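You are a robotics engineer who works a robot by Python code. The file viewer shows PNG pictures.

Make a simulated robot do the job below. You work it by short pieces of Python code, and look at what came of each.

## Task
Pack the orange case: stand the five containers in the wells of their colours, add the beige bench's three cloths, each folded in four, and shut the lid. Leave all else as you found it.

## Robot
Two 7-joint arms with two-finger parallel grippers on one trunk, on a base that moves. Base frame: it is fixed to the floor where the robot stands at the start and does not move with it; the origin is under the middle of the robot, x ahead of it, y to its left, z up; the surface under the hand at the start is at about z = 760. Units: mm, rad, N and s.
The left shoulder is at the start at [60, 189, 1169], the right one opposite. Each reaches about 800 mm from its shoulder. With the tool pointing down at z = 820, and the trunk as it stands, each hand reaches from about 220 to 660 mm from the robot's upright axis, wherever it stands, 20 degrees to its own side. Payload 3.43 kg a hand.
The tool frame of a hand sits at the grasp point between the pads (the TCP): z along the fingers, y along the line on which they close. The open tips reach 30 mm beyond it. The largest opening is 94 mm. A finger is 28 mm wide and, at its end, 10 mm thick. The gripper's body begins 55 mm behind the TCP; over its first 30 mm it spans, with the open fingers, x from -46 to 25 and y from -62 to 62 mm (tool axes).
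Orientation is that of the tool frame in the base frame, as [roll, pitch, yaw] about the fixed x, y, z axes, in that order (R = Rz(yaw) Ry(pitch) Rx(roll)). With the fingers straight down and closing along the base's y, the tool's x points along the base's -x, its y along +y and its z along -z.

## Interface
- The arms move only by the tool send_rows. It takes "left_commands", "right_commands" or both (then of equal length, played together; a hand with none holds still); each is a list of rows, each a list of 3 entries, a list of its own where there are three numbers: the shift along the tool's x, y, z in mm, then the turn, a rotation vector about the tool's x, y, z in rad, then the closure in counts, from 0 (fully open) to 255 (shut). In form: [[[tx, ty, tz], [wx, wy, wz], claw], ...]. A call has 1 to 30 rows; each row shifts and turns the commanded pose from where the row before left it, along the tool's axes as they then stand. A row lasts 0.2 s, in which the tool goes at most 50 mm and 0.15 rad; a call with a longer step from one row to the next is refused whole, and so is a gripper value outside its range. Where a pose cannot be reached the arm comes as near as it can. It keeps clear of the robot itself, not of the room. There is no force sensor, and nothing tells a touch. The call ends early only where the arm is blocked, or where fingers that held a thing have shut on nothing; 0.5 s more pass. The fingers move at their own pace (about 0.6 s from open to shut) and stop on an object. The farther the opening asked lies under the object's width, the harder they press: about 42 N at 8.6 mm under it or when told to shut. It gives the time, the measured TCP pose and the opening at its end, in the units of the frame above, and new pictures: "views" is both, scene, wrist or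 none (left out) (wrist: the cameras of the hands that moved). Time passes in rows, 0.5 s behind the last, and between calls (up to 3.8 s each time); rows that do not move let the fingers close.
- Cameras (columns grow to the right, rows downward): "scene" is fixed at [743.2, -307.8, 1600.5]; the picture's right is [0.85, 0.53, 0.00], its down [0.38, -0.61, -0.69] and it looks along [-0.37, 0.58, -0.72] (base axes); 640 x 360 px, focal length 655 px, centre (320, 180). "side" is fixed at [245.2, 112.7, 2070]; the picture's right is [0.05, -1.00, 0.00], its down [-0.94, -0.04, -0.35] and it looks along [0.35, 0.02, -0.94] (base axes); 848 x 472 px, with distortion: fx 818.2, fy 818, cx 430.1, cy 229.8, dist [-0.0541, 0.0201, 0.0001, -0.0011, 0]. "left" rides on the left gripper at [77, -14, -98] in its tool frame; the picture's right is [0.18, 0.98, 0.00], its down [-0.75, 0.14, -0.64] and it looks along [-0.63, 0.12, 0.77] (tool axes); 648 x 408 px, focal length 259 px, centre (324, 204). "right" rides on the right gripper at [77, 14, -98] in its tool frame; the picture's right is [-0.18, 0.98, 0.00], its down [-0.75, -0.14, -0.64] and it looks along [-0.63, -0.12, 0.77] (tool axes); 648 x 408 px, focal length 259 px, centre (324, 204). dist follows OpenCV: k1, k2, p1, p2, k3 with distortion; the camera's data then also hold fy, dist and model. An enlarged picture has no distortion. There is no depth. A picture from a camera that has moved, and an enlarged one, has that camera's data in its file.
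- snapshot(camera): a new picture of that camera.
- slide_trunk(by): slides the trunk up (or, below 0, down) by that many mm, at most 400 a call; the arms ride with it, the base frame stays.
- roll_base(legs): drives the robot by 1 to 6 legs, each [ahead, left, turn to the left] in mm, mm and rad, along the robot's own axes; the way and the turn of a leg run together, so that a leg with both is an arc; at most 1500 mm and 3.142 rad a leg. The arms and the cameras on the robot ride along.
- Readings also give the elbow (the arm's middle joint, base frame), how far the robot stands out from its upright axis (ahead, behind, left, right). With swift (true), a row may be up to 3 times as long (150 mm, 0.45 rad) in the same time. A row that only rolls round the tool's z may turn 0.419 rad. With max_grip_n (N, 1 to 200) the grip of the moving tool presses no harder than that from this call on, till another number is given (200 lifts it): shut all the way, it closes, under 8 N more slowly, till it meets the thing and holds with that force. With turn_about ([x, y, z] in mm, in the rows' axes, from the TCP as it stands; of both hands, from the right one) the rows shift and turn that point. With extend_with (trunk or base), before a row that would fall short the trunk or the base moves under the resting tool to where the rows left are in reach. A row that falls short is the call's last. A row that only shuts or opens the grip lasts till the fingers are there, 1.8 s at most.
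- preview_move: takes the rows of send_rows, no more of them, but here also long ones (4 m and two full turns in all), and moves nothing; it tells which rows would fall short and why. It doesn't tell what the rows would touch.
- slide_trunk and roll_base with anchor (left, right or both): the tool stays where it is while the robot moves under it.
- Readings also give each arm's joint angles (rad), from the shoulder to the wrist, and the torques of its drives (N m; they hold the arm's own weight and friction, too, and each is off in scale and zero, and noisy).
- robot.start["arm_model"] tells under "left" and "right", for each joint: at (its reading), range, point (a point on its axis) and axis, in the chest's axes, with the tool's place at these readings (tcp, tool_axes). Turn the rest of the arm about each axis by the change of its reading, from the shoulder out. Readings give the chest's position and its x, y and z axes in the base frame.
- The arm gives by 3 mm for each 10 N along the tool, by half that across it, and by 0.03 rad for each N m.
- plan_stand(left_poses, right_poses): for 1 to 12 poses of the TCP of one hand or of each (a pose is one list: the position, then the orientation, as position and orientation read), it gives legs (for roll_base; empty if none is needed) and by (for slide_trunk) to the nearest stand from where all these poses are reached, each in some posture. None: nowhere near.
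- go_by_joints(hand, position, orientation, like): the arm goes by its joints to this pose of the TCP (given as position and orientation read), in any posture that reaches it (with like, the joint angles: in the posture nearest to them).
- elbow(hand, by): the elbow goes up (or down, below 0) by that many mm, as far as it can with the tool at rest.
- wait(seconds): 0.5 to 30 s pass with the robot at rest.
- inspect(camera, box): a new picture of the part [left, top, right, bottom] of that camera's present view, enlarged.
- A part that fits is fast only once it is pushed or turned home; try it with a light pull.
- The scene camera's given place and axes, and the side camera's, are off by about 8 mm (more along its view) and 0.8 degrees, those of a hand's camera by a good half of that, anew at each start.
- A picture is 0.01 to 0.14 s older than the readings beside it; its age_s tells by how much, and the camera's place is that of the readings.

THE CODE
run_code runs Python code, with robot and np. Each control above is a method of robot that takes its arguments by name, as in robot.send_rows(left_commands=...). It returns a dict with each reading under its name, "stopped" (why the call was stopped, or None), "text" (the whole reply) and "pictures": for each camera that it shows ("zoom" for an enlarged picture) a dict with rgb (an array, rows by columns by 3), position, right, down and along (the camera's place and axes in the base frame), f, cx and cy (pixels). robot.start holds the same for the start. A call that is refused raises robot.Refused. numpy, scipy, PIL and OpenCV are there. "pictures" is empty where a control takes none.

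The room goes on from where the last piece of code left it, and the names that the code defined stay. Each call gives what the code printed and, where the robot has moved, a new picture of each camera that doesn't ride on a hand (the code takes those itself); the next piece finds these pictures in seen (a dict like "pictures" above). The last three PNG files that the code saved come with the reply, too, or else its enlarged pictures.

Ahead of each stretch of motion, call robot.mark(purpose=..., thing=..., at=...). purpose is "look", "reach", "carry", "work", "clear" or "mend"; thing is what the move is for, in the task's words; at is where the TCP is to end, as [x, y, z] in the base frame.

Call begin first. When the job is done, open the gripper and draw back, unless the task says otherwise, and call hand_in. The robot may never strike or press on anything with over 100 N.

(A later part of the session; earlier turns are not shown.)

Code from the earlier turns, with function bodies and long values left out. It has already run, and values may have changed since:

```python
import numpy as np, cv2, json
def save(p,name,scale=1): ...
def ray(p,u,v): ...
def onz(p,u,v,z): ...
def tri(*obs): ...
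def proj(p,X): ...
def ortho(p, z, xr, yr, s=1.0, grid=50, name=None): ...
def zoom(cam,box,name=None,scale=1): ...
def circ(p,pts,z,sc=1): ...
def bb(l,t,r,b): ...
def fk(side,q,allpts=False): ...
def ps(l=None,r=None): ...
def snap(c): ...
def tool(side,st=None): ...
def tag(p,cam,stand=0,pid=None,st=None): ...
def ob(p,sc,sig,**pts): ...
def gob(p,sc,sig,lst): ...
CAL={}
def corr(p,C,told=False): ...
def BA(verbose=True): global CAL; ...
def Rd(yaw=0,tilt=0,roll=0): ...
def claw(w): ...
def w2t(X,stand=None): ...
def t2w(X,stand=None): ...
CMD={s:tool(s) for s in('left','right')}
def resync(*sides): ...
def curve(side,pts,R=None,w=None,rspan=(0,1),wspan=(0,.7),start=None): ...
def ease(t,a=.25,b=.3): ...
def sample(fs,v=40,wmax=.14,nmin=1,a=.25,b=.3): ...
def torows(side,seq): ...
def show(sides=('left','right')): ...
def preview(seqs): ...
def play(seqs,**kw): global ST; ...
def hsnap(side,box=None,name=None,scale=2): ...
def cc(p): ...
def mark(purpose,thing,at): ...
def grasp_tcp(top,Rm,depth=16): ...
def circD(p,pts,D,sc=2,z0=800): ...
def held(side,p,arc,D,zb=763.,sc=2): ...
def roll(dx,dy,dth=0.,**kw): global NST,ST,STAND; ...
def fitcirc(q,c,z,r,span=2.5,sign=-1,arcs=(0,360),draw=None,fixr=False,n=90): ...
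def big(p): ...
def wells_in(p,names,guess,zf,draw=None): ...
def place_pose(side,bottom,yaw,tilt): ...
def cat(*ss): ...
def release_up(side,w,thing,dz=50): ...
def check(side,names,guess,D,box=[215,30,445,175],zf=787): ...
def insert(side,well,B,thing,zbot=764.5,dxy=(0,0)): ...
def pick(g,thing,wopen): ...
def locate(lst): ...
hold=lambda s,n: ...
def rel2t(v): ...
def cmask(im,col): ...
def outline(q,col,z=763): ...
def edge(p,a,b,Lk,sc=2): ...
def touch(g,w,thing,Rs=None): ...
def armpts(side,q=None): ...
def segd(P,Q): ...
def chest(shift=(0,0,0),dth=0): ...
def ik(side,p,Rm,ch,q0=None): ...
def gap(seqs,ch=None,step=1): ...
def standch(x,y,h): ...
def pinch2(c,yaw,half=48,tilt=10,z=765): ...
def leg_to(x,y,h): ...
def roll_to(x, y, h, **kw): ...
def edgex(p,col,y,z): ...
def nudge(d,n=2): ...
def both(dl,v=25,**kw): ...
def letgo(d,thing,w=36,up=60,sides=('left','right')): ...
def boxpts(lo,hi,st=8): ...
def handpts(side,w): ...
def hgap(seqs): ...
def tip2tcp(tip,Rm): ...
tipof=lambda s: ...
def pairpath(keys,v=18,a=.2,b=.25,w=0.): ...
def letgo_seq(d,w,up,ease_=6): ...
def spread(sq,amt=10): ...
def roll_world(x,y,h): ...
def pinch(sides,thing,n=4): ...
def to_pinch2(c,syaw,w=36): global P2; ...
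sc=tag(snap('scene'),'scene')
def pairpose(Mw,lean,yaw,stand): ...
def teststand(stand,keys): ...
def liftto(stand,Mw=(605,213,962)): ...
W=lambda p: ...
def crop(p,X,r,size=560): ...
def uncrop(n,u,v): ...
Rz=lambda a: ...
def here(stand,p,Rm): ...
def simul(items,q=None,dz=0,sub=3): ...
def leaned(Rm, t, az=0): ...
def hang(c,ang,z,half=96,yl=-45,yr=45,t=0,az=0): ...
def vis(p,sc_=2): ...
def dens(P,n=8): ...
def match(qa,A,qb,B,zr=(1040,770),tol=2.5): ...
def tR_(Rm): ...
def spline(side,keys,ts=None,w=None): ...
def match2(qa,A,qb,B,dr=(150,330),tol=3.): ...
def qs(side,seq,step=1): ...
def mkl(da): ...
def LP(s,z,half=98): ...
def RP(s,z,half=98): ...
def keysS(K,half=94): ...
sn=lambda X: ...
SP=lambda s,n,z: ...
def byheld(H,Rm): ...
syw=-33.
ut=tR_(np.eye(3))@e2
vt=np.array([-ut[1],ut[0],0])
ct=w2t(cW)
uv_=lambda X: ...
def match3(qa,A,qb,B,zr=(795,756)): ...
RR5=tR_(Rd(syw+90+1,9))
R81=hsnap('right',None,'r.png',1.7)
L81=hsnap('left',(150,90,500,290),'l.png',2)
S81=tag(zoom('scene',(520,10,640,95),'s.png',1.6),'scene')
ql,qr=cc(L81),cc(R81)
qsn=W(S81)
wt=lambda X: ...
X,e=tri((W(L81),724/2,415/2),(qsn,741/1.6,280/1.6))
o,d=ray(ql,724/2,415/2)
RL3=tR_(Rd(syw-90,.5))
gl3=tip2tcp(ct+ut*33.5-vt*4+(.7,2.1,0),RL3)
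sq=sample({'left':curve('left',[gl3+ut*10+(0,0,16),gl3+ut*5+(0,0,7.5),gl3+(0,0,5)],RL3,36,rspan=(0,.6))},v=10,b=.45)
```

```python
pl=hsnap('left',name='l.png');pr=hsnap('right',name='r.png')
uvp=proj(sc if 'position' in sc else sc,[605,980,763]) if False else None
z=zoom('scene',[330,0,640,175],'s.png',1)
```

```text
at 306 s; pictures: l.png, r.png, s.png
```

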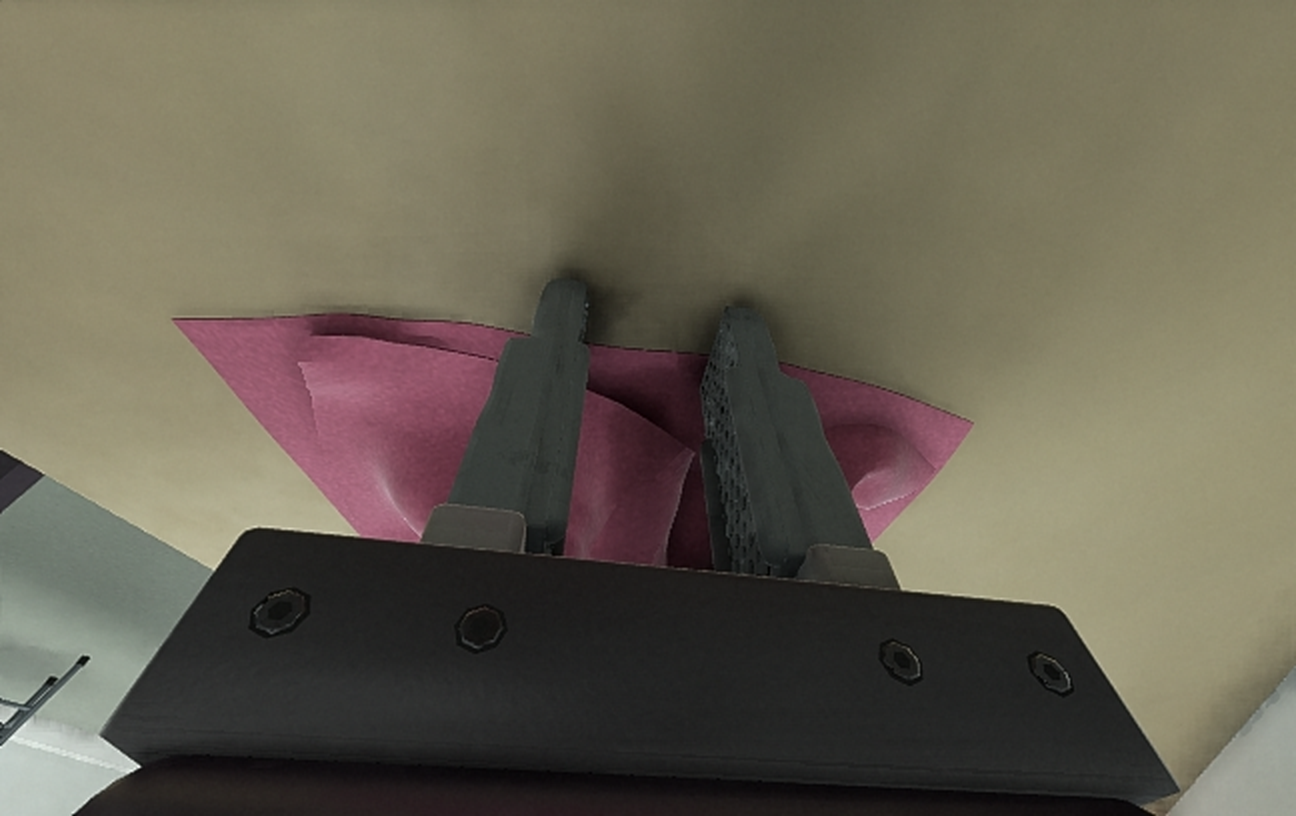

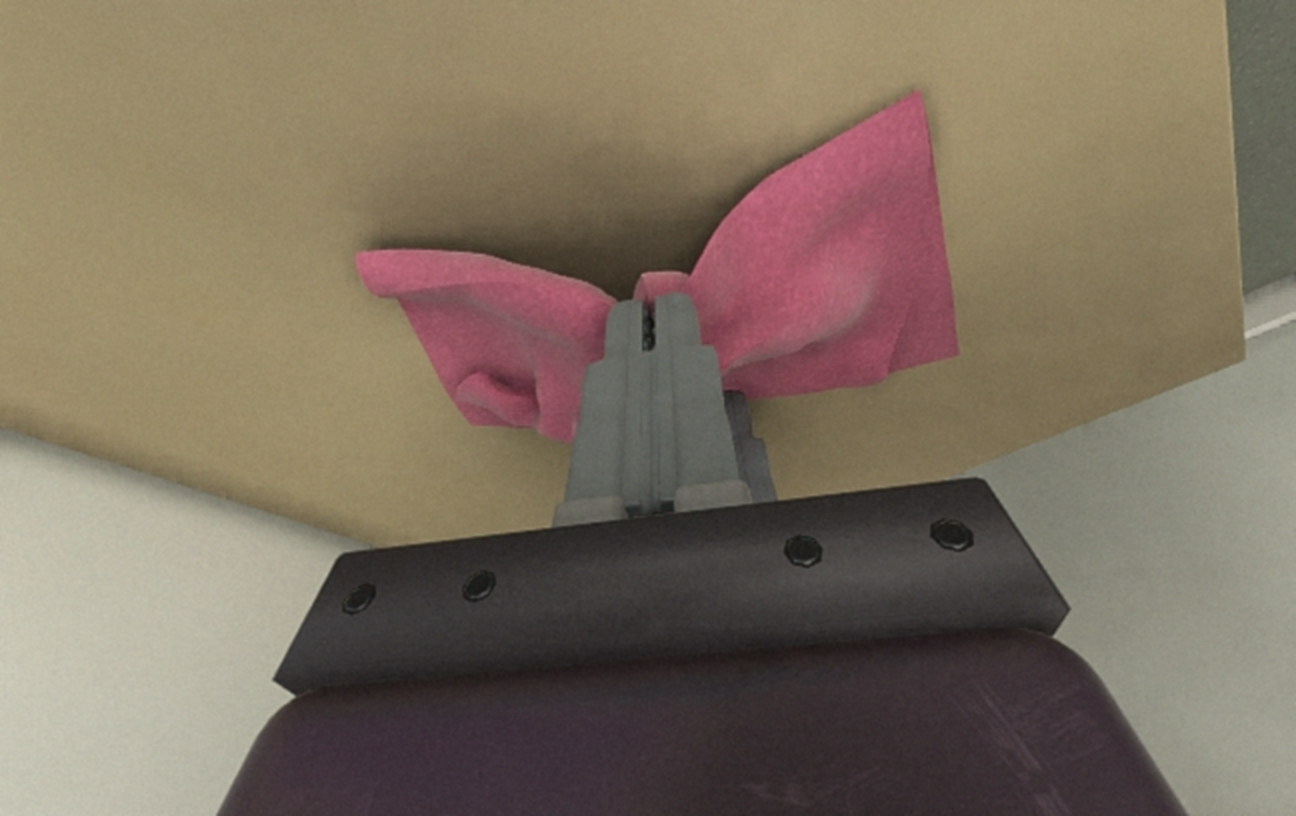

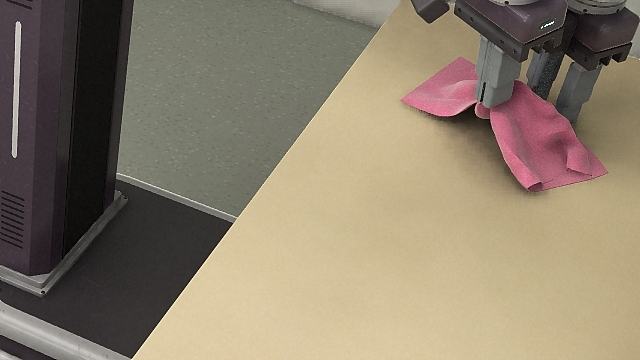

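```python
pinch(['left'],'pink cloth')
pl=hsnap('left',name='l.png');pr=hsnap('right',name='r.png')
z=zoom('scene',[500,0,640,110],'s.png',1)
```

```text
left [ 661.7 1009.3  790.4] err [-0.64 -2.21  2.  ] rot [-0.57 -0.32 -3.22] w 0.0 q [-0.571, 1.203, 0.356, 0.927, 0.012, 0.654, -1.592] tq [0.83, -11.3, -6.58, -1.9, -0.17, -0.09, -0.04]
t 312.0 chest [187.3, 1114.9, 1165.5] stopped None
at 312 s; pictures: scene, side, l.png, r.png, s.png
```

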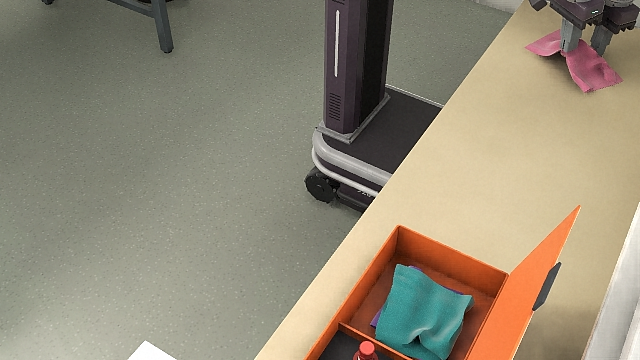

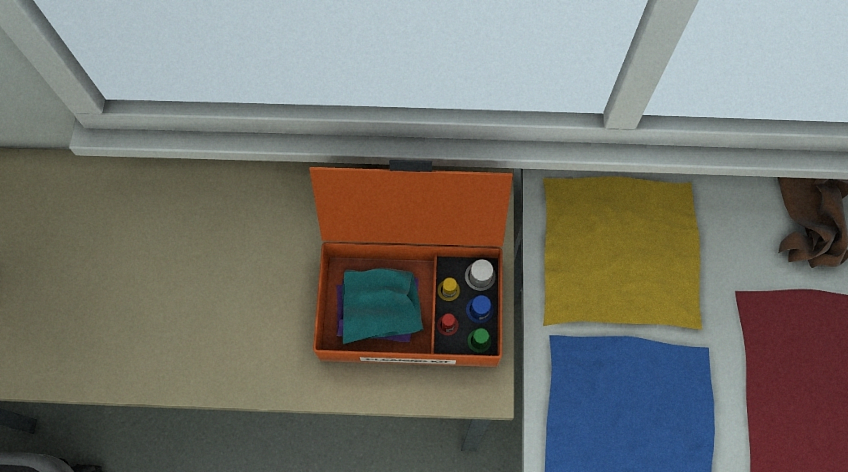

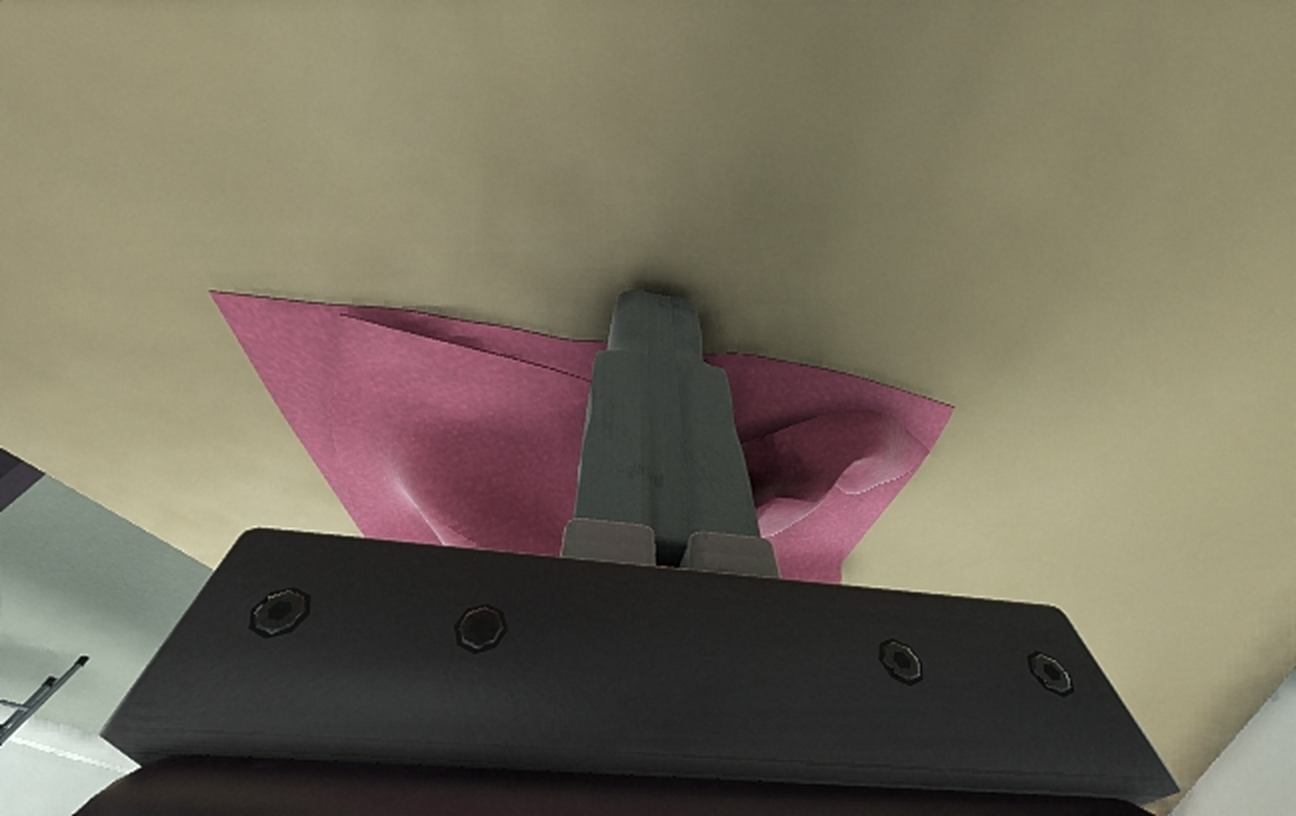

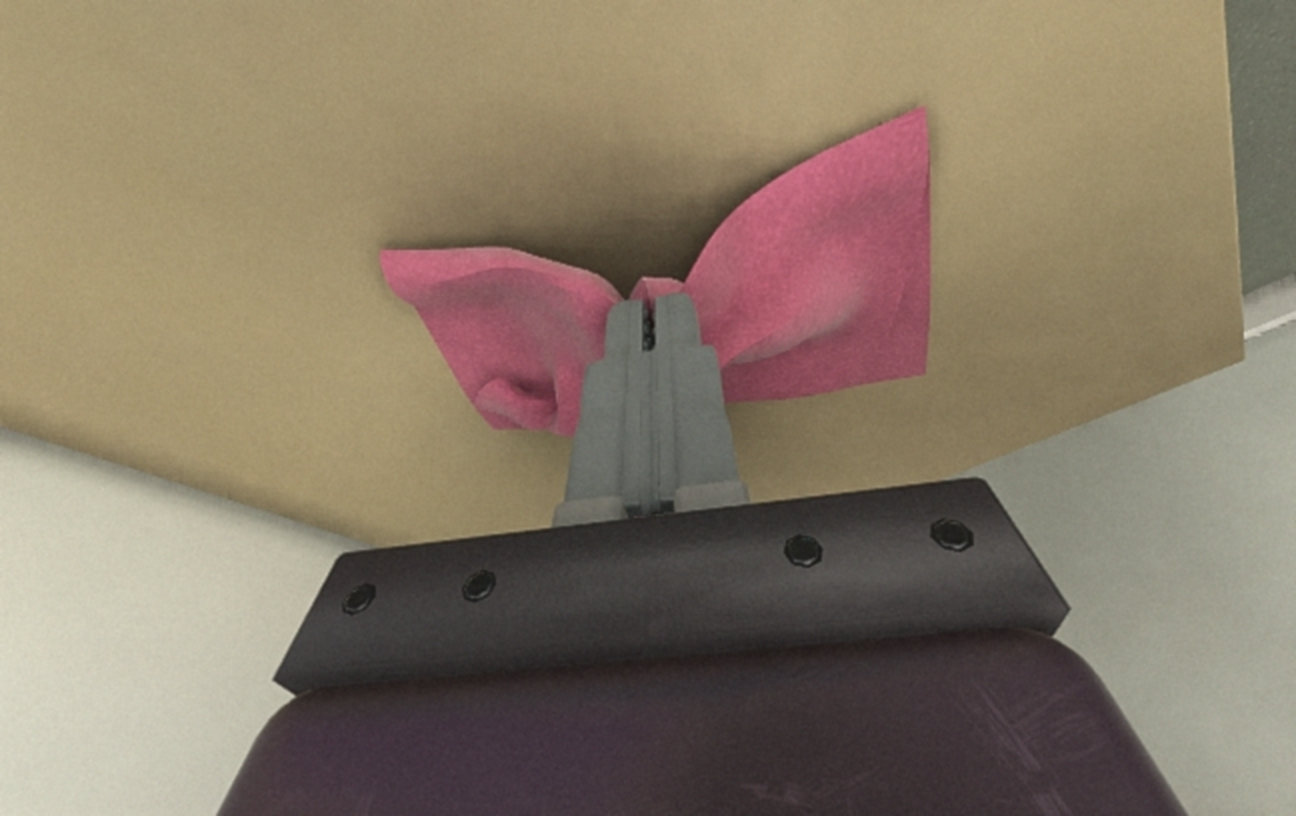

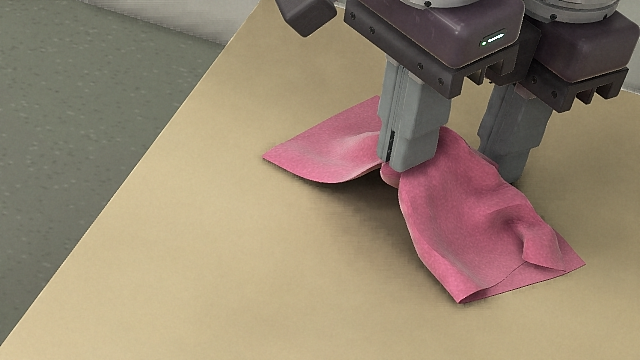

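```python
hsnap('left',[270,120,390,230],'l.png',1.5)
z=zoom('scene',[560,10,640,70],'s.png',1.5)
print(uv_(tipof('left')),uv_(tipof('right')),np.linalg.norm(tipof('left')-tipof('right')))
```

```text
[ 35.6  -3.3 758.4] [-59.2  -2.8 806.7] 106.43153217094068
at 312 s; pictures: l.png, s.png
```

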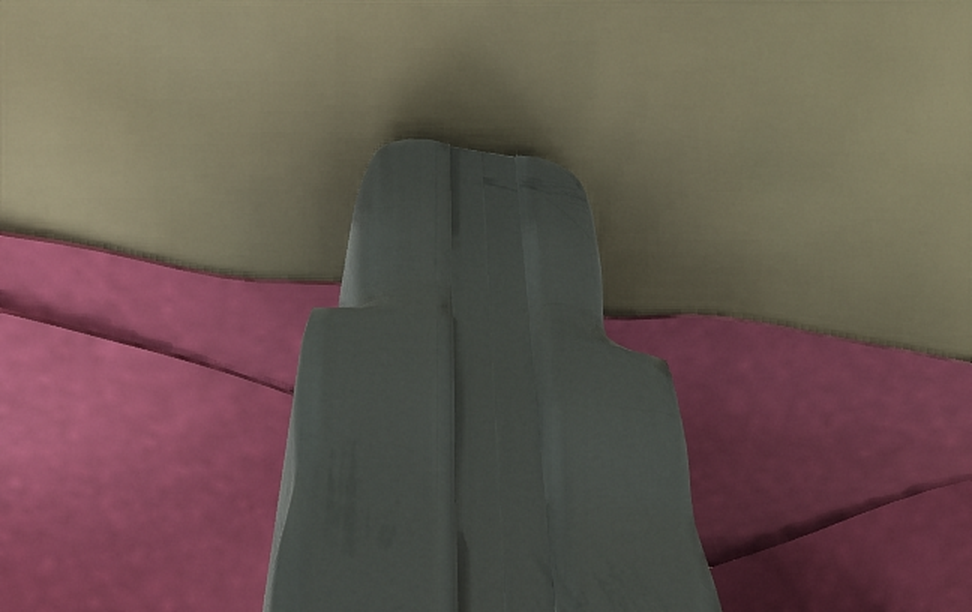

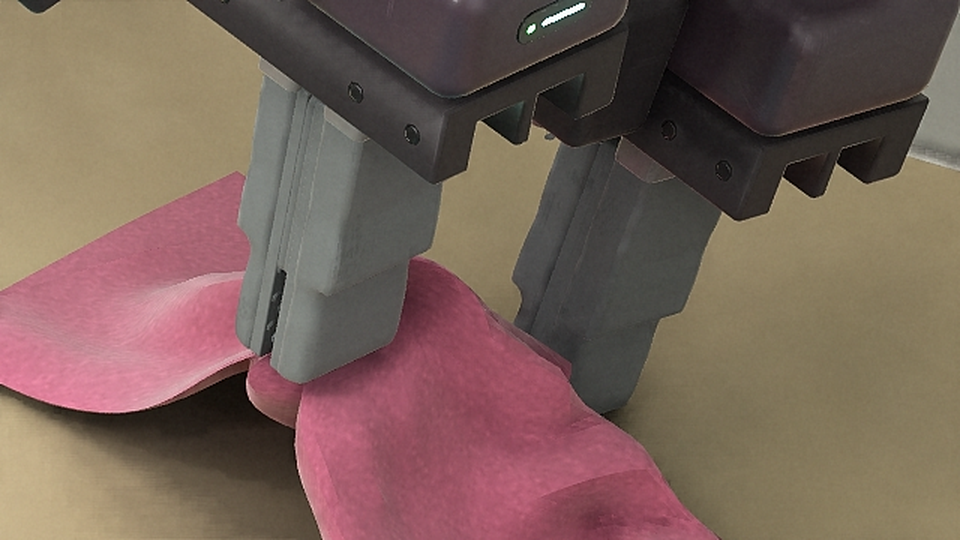

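```python
q=cc(pl)
for u,v in[(210,291),(400,309),(560,339),(606,343),(703,354),(745,352),(850,374),(954,406)]:
    print(uv_(onz(q,u/2,v/2,761.5)))
mark('carry','pink cloth',CMD['left'][0]+(0,0,18))
play({'left':[(CMD['left'][0]+(0,0,dz),CMD['left'][1],0.) for dz in(4,11,18)]})
pl=hsnap('left',name='l.png');pr=hsnap('right',name='r.png')
z=zoom('scene',[540,0,640,90],'s.png',1.5)
```

```text
[ 29.2 106.  761.5]
[ 32.3  60.7 761.5]
[ 30.6  20.2 761.5]
[ 31.5   8.  761.5]
[ 32.6 -18.3 761.5]
[ 35.3 -29.3 761.5]
[ 33.4 -60.5 761.5]
[ 27.8 -95.8 761.5]
left [ 661.1 1009.2  805. ] err [-1.24 -2.31 -1.4 ] rot [ 5.57 -2.09 -3.23] w 0.0 q [-0.572, 1.152, 0.367, 0.963, 0.005, 0.66, -1.583] tq [0.61, -14.09, -9.26, -3.11, -0.04, 0.15, -0.05]
t 313.0 chest [188.2, 1115.1, 1165.5] stopped None
at 313 s; pictures: scene, side, l.png, r.png, s.png
```

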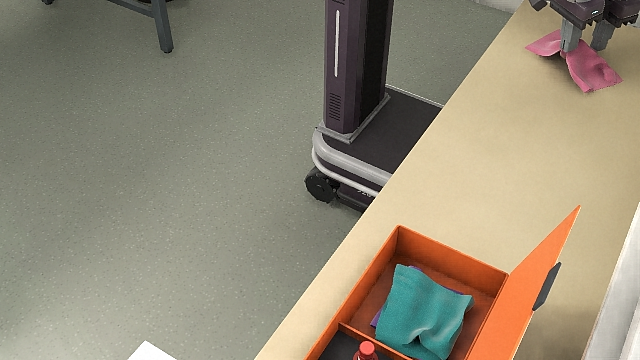

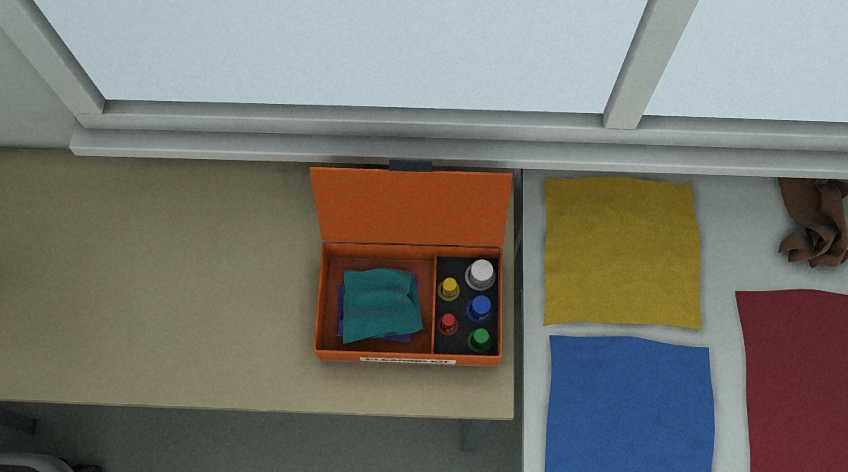

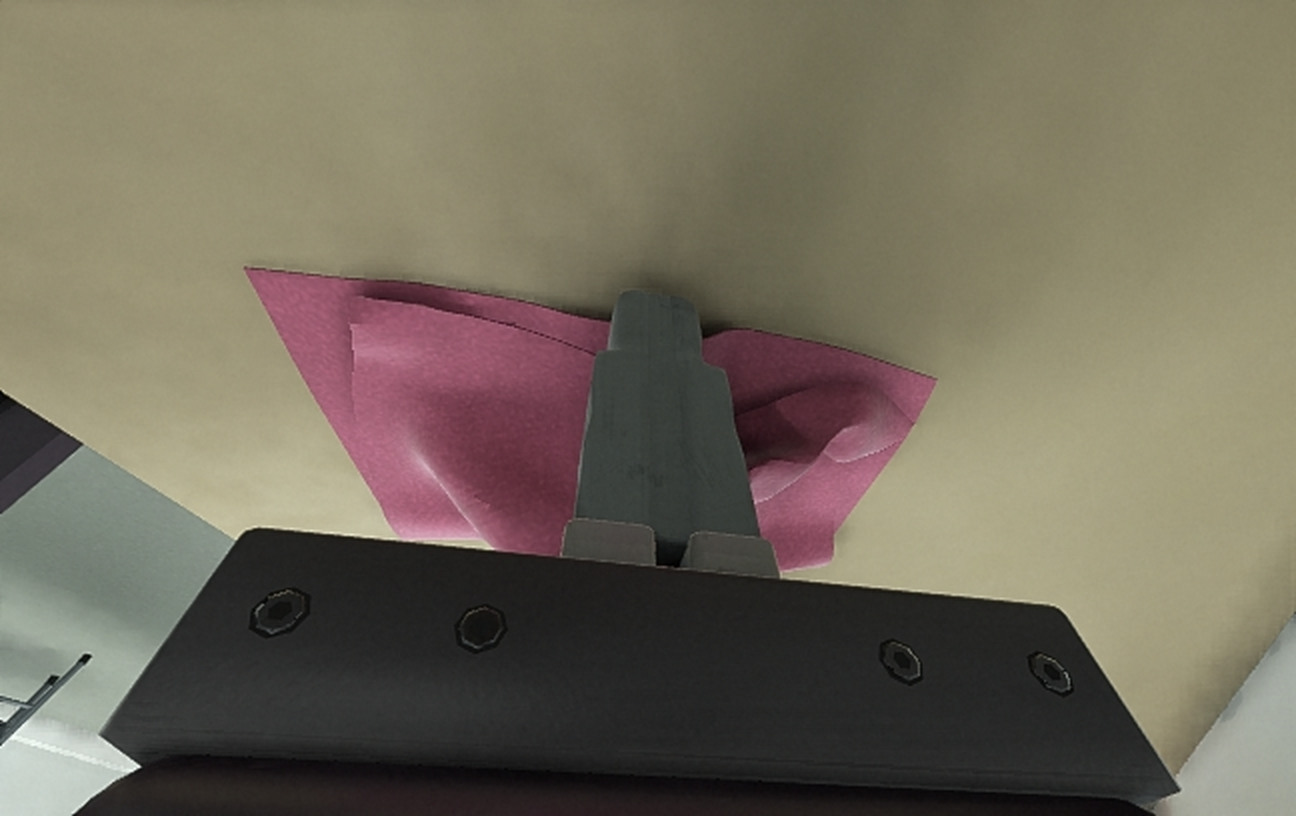

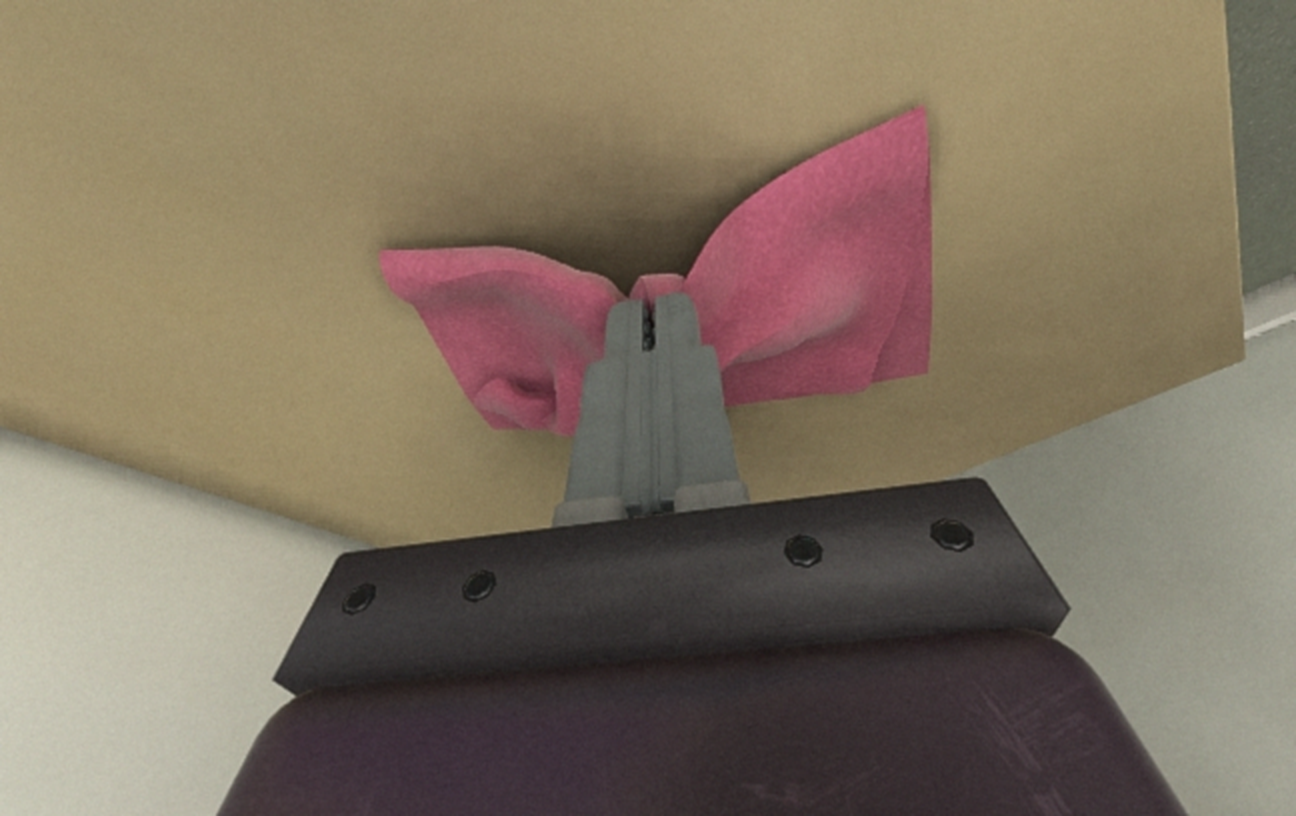

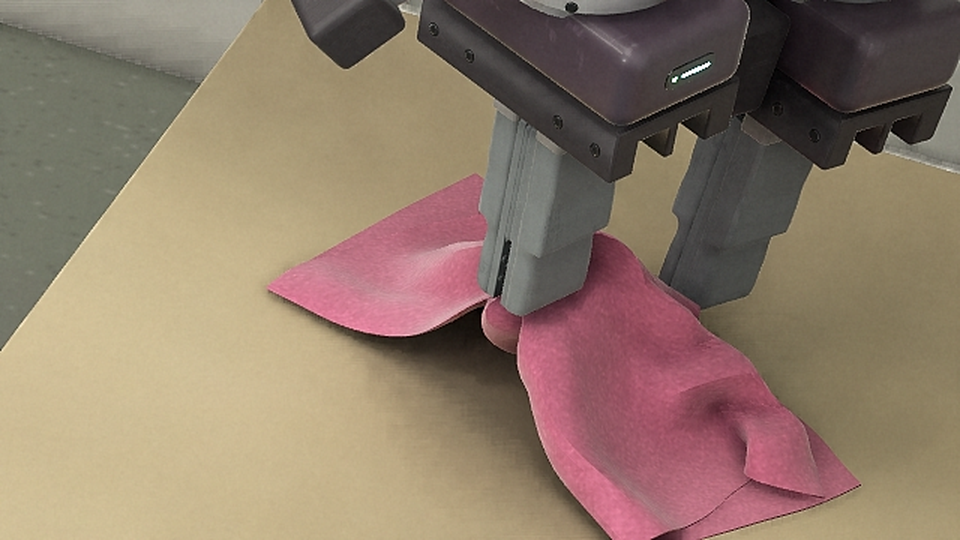

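```python
mark('mend','pink cloth',CMD['left'][0]+(0,0,8))
play({'left':[(CMD['left'][0]+(0,0,dz),CMD['left'][1],w) for dz,w in((3,18),(6,36),(8,44))]})
pl=hsnap('left',name='l.png')
plz=hsnap('left',[250,110,420,290],'lz.png',1.6)
z=zoom('scene',[560,20,630,90],'s.png',1.5)
```

```text
left [ 661.8 1009.5  813. ] err [-0.54 -2.01 -1.4 ] rot [ 6.74 -0.47 -1.24] w 43.8 q [-0.572, 1.133, 0.367, 0.976, 0.005, 0.67, -1.583] tq [0.0, -14.63, -8.74, -2.63, -0.05, 0.01, -0.03]
t 314.1 chest [188.3, 1115.1, 1165.5] stopped None
at 314 s; pictures: scene, side, l.png, lz.png, s.png
```

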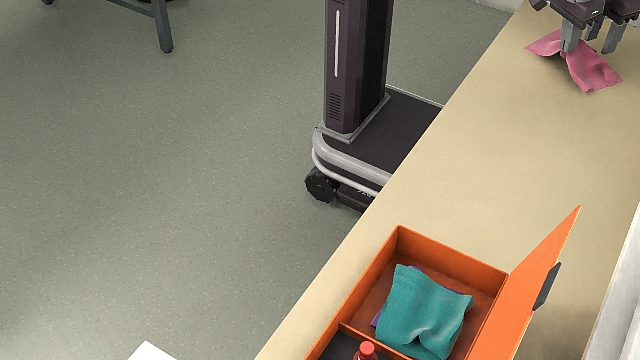

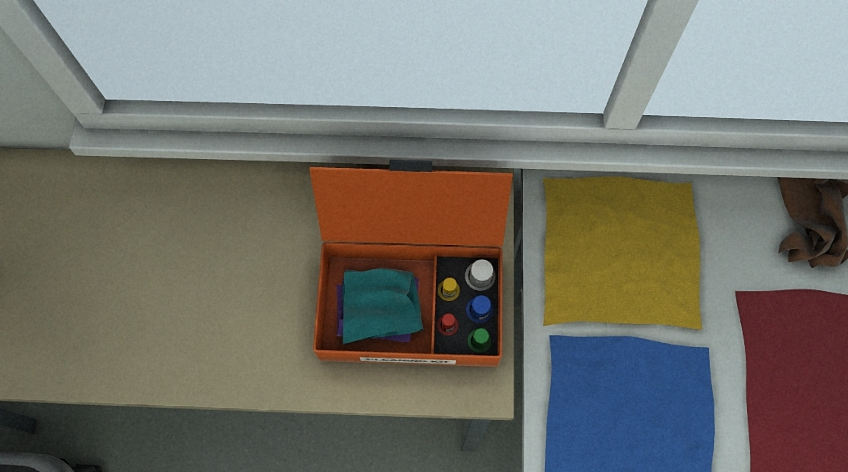

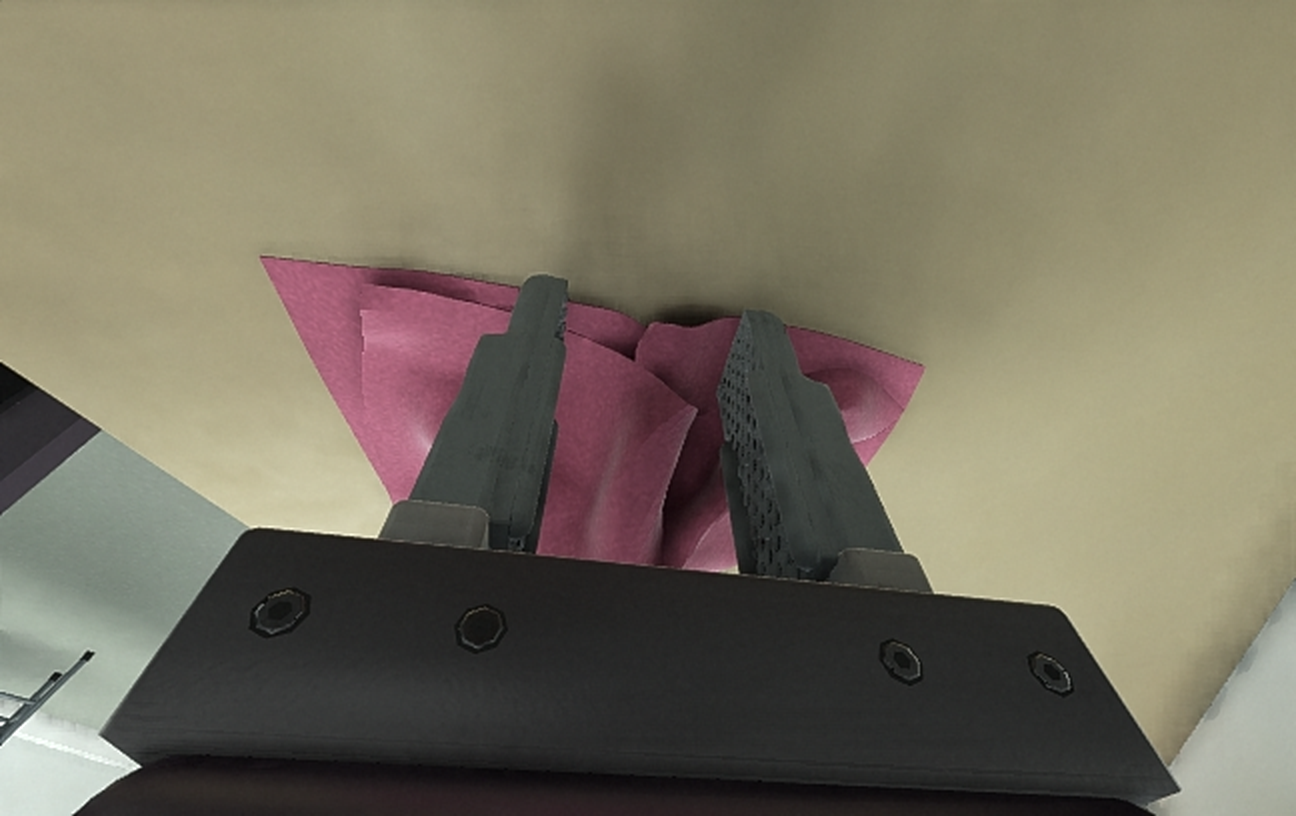

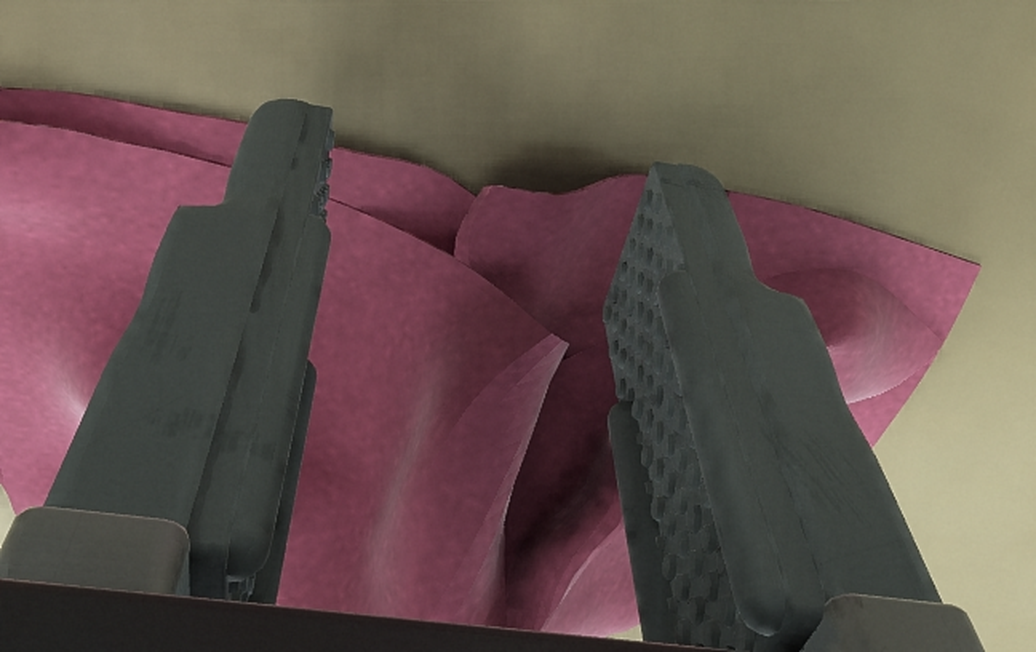

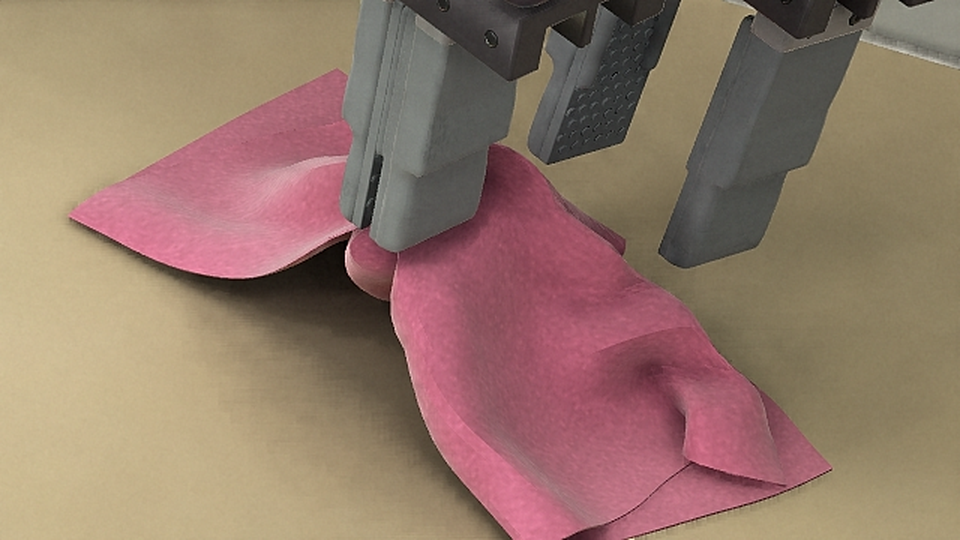

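```python
tag(z,'scene')
zs=W(z);ql=W(plz)
X,e=tri((zs,625/1.5,243/1.5),(ql,568/1.6,343/1.6));print('apex',uv_(w2t(X)),e)
X,e=tri((zs,832/1.5,468/1.5),(ql,981/1.6,264/1.6));print('far corner',uv_(w2t(X)),e)
q=cc(plz)
for u,v in[(0,88),(100,95),(240,121),(335,147),(430,167),(478,194),(490,186),(560,194),(640,175),(725,188),(850,218),(981,264)]:
    print((u,v),[uv_(onz(q,u/1.6,v/1.6,zz)) for zz in(762,770)])
print('upper')
for u,v in[(0,121),(120,139),(230,166),(330,200),(455,256),(568,343),(590,352),(770,272),(850,275)]:
    print((u,v),[uv_(onz(q,u/1.6,v/1.6,zz)) for zz in(764,772,783)])
print(uv_(tipof('left')),uv_(tool('left')[0]+30*tool('left')[1][:,2]),uv_(tool('right')[0]+30*tool('right')[1][:,2]))
print(RL3,RR5,syw)
print(Rd(syw+90+90-0,0,0))
```

```text
apex [ 12.4 -21.  783.3] [0.7, 0.7]
far corner [ 24.8 -99.7 757.8] [0.1, 0.1]
(0, 88) [array([ 30.8,  73.3, 762. ]), array([ 35.2,  69.8, 770. ])]
(100, 95) [array([ 32.4,  57.9, 762. ]), array([ 36.7,  55.3, 770. ])]
(240, 121) [array([ 31.8,  36. , 762. ]), array([ 36.2,  34.6, 770. ])]
(335, 147) [array([ 29.9,  20.6, 762. ]), array([ 34.4,  20. , 770. ])]
(430, 167) [array([ 29. ,   4.6, 762. ]), array([ 33.6,   5. , 770. ])]
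(478, 194) [array([ 25.3,  -4.2, 762. ]), array([ 30.1,  -3.4, 770. ])]
(490, 186) [array([ 27.2,  -6. , 762. ]), array([ 31.9,  -5. , 770. ])]
(560, 194) [array([ 27.8, -18. , 762. ]), array([ 32.5, -16.4, 770. ])]
(640, 175) [array([ 33.9, -30.4, 762. ]), array([ 38.1, -28. , 770. ])]
(725, 188) [array([ 34. , -45.4, 762. ]), array([ 38.3, -42.1, 770. ])]
(850, 218) [array([ 32.2, -68.9, 762. ]), array([ 36.6, -64.3, 770. ])]
(981, 264) [array([ 27.3, -96.5, 762. ]), array([ 31.9, -90.4, 770. ])]
upper
(0, 121) [array([ 26. ,  73.2, 764. ]), array([ 30.8,  69.6, 772. ]), array([ 37.4,  64.6, 783. ])]
(120, 139) [array([ 26.2,  54.7, 764. ]), array([ 31. ,  52.1, 772. ]), array([ 37.6,  48.6, 783. ])]
(230, 166) [array([ 24.4,  37.1, 764. ]), array([ 29.3,  35.6, 772. ]), array([ 36. ,  33.5, 783. ])]
(330, 200) [array([ 20.9,  20.4, 764. ]), array([ 26. ,  19.9, 772. ]), array([ 33. ,  19.1, 783. ])]
(455, 256) [array([ 13.3,  -2.3, 764. ]), array([ 18.8,  -1.5, 772. ]), array([ 26.4,  -0.4, 783. ])]
(568, 343) [array([ -2.8, -26.9, 764. ]), array([  3.7, -24.6, 772. ]), array([ 12.6, -21.6, 783. ])]
(590, 352) [array([ -4.2, -31.6, 764. ]), array([  2.4, -29.1, 772. ]), array([ 11.4, -25.7, 783. ])]
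(770, 272) [array([ 20. , -58.6, 764. ]), array([ 25.2, -54.5, 772. ]), array([ 32.2, -48.9, 783. ])]
(850, 275) [array([ 22., -73., 764.]), array([ 27. , -68.1, 772. ]), array([ 33.9, -61.3, 783. ])]
[ 35.6  -3.3 784.4] [ 33.8  -4.  783. ] [-60.1  -5.  806.6]
[[ 0.59  0.81 -0.01]
 [ 0.81 -0.59 -0.01]
 [-0.01  0.   -1.  ]] [[-0.57 -0.82  0.09]
 [-0.81  0.57  0.13]
 [-0.16  0.   -0.99]] -33.0
[[ 0.84 -0.54  0.  ]
 [-0.54 -0.84  0.  ]
 [ 0.    0.   -1.  ]]
at 314 s; pictures: none, as the robot has not moved
```

```python
def P_(u,v,z): return np.r_[(ct+u*ut+v*vt)[:2],z]
azu=np.degrees(np.arctan2(ut[1],ut[0]))
def tiltof(Rm): return np.degrees(np.arcsin(Rm[:,2]@ut)),np.degrees(np.arcsin(Rm[:,2]@vt))
print(azu,tiltof(RL3),tiltof(RR5))
for tl,dtr,zr in[(6.5,0,806.7),(6.5,2,797),(8.5,2,797),(8.5,0,800)]:
    RL=leaned(RL3,tl,azu+180);RR=leaned(RR5,dtr,azu)
    sq={'left':[(tip2tcp(P_(15,-10,zz),RL),RL,42.) for zz in(790,775,761)],'right':[(tip2tcp(P_(-59.2,-2.8,zr),RR),RR,0.)]*3}
    print(tl,dtr,zr,tiltof(RL),tiltof(RR));hgap(sq);gap(sq)
```

```text
53.985428887158285 (np.float64(-0.5), np.float64(2.8909600906969526e-17)) (np.float64(8.99861787274199), np.float64(0.15642671737900876))
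6.5 0 806.7 (np.float64(-7.0), np.float64(-1.899590974649005e-15)) (np.float64(8.99861787274199), np.float64(0.15642671737900876))
hand gap 9 11 13
case gap 537 537 537
arm gap 121 123 124 q [-0.55, 1.23, 0.34, 0.89, 0.19, 0.69, -1.75] [0.0, 0.49, 0.97, 1.39, 0.57, 0.25, -1.57]
6.5 2 797 (np.float64(-7.0), np.float64(-1.899590974649005e-15)) (np.float64(10.998610186431124), np.float64(0.15642671737900848))
hand gap 11 13 15
case gap 532 532 532
arm gap 126 127 129 q [-0.55, 1.23, 0.34, 0.89, 0.19, 0.69, -1.75] [0.02, 0.46, 1.09, 1.29, 0.69, 0.26, -1.7]
8.5 2 797 (np.float64(-8.999999999999998), np.float64(-2.0101479001721165e-15)) (np.float64(10.998610186431124), np.float64(0.15642671737900848))
hand gap 15 17 19
case gap 532 532 532
arm gap 131 133 135 q [-0.54, 1.23, 0.35, 0.88, 0.25, 0.7, -1.8] [0.02, 0.46, 1.09, 1.29, 0.69, 0.26, -1.7]
8.5 0 800 (np.float64(-8.999999999999998), np.float64(-2.0101479001721165e-15)) (np.float64(8.99861787274199), np.float64(0.15642671737900876))
hand gap 12 14 16
case gap 536 536 536
arm gap 126 128 130 q [-0.54, 1.23, 0.35, 0.88, 0.25, 0.7, -1.8] [0.0, 0.51, 0.98, 1.36, 0.59, 0.24, -1.58]
at 314 s; pictures: none, as the robot has not moved
```

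```python
RL4=leaned(RL3,6.5,azu+180);RR6=leaned(RR5,2,azu)
gl4=tip2tcp(P_(16,-9,761.0),RL4);gr6=tip2tcp(P_(-59.2,-2.8,797),RR6)
mark('mend','pink cloth',gl4)
sq=sample({'left':curve('left',[CMD['left'][0]+(0,0,5),gl4+(0,0,31),gl4+(0,0,5)],RL4,44,rspan=(0,.5)),'right':curve('right',[gr6],RR6,0,rspan=(0,.5))},v=12,b=.4)
sq['left']+=[(gl4+(0,0,dz),RL4,44) for dz in(2.5,.8,0)]
hgap(sq);gap(sq)
play(sq)
pl=hsnap('left',name='l.png')
plz=hsnap('left',[250,110,420,290],'lz.png',1.6)
z=zoom('scene',[560,20,630,90],'s.png',1.5)
print(uv_(tool('left')[0]+30*tool('left')[1][:,2]))
```

```text
hand gap 19 14 14 15 15 16 16 16
case gap 536 533 532 532 532 532 532 532
arm gap 126 126 128 129 129 129 130 130 q [-0.55, 1.23, 0.35, 0.89, 0.19, 0.69, -1.75] [0.02, 0.46, 1.09, 1.29, 0.69, 0.26, -1.7]
left [656.7 992.9 791.7] err [-0.69 -2.16  0.92] rot [ 2.69 -0.   -3.42] w 43.8 q [-0.557, 1.229, 0.34, 0.894, 0.19, 0.691, -1.744] tq [0.7, -12.78, -7.56, -2.35, -0.05, -0.2, -0.05]
right [604.  928.  825.8] err [ 1.29 -2.25 -0.65] rot [ 3.72  0.04 -1.77] w 1.8 q [0.031, 0.468, 1.084, 1.286, 0.698, 0.264, -1.714] tq [-0.01, -16.31, -9.21, -2.05, 0.05, 0.05, 0.02]
t 316.3 chest [187.7, 1115.0, 1165.5] stopped None
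[ 13.9  -9.7 761.9]
at 316 s; pictures: scene, side, l.png, lz.png, s.png
```

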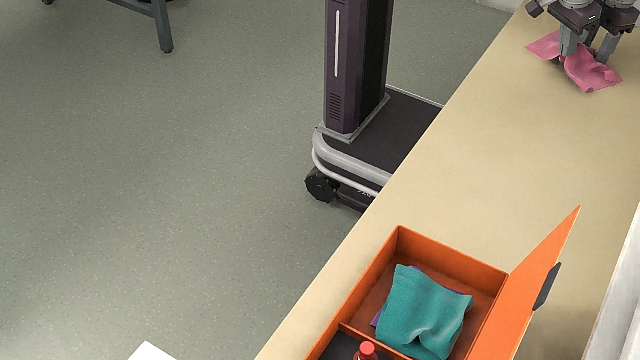

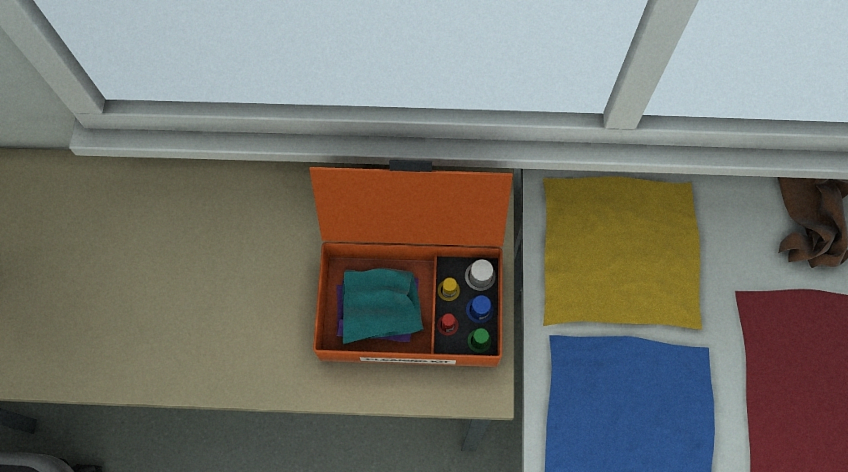

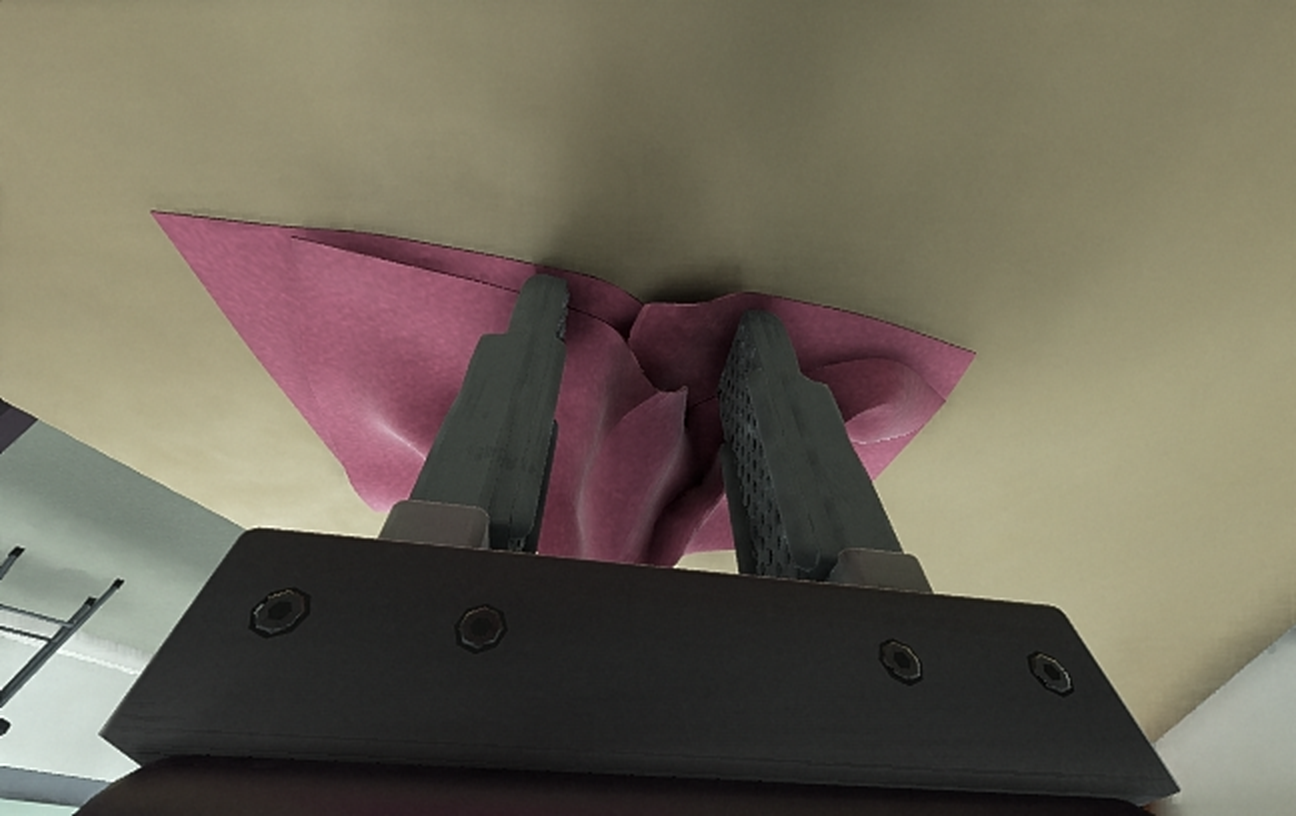

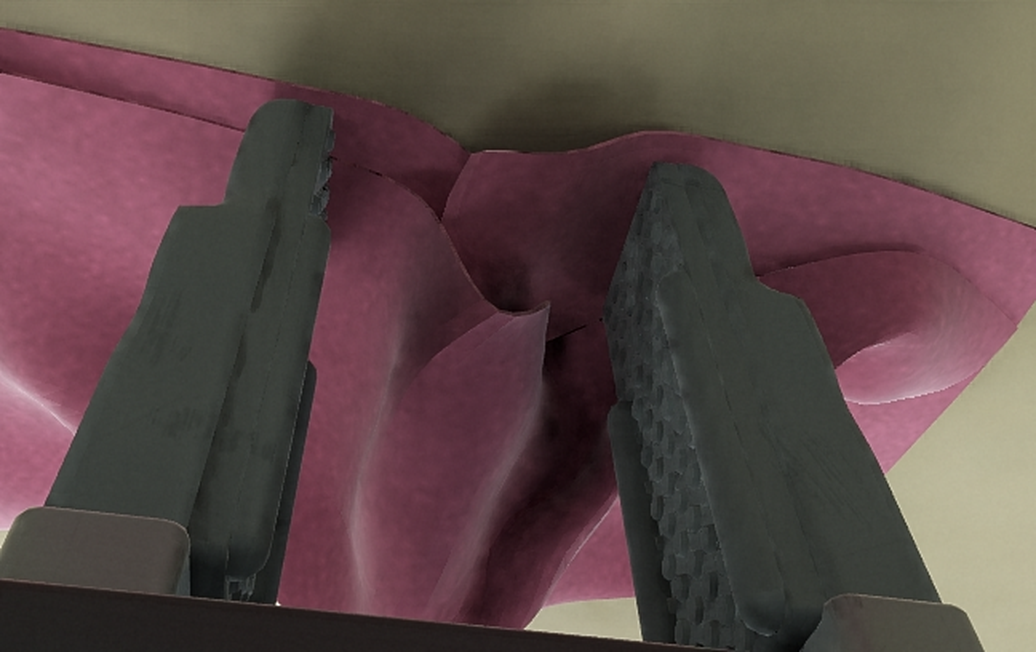

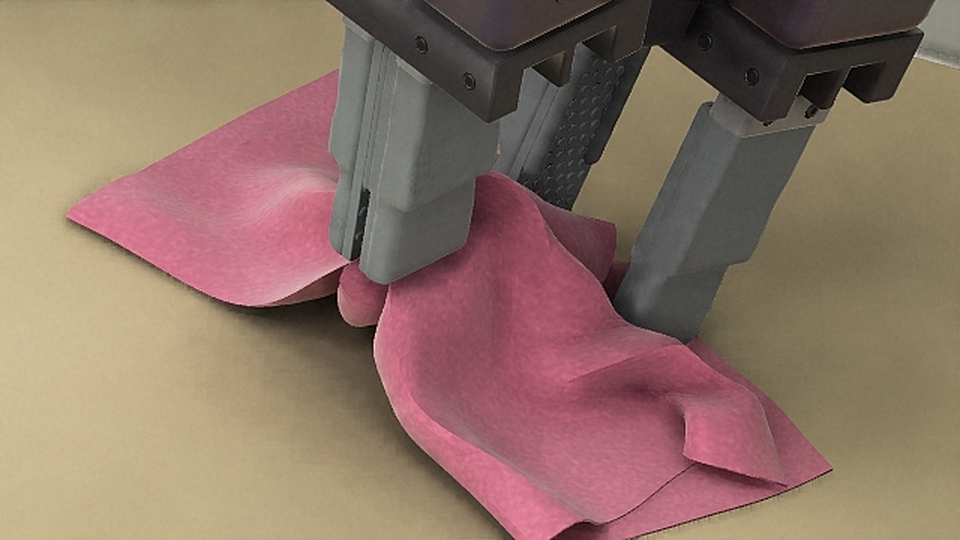

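```python
mark('reach','pink cloth',CMD['left'][0])
play({'left':[(CMD['left'][0],CMD['left'][1],44*(1-(i+1)/5)) for i in range(5)]})
pl=hsnap('left',name='l.png')
plz=hsnap('left',[250,110,420,290],'lz.png',1.6)
z=zoom('scene',[560,20,630,90],'s.png',1.5)
```

```text
left [656.5 992.5 791.7] err [-0.89 -2.56  0.92] rot [ 3.61 -2.14 -6.27] w 3.6 q [-0.559, 1.227, 0.34, 0.895, 0.188, 0.689, -1.744] tq [0.18, -11.84, -6.98, -2.21, 0.06, -0.09, -0.05]
t 322.8 chest [187.7, 1115.1, 1165.5] stopped None
at 323 s; pictures: scene, side, l.png, lz.png, s.png
```

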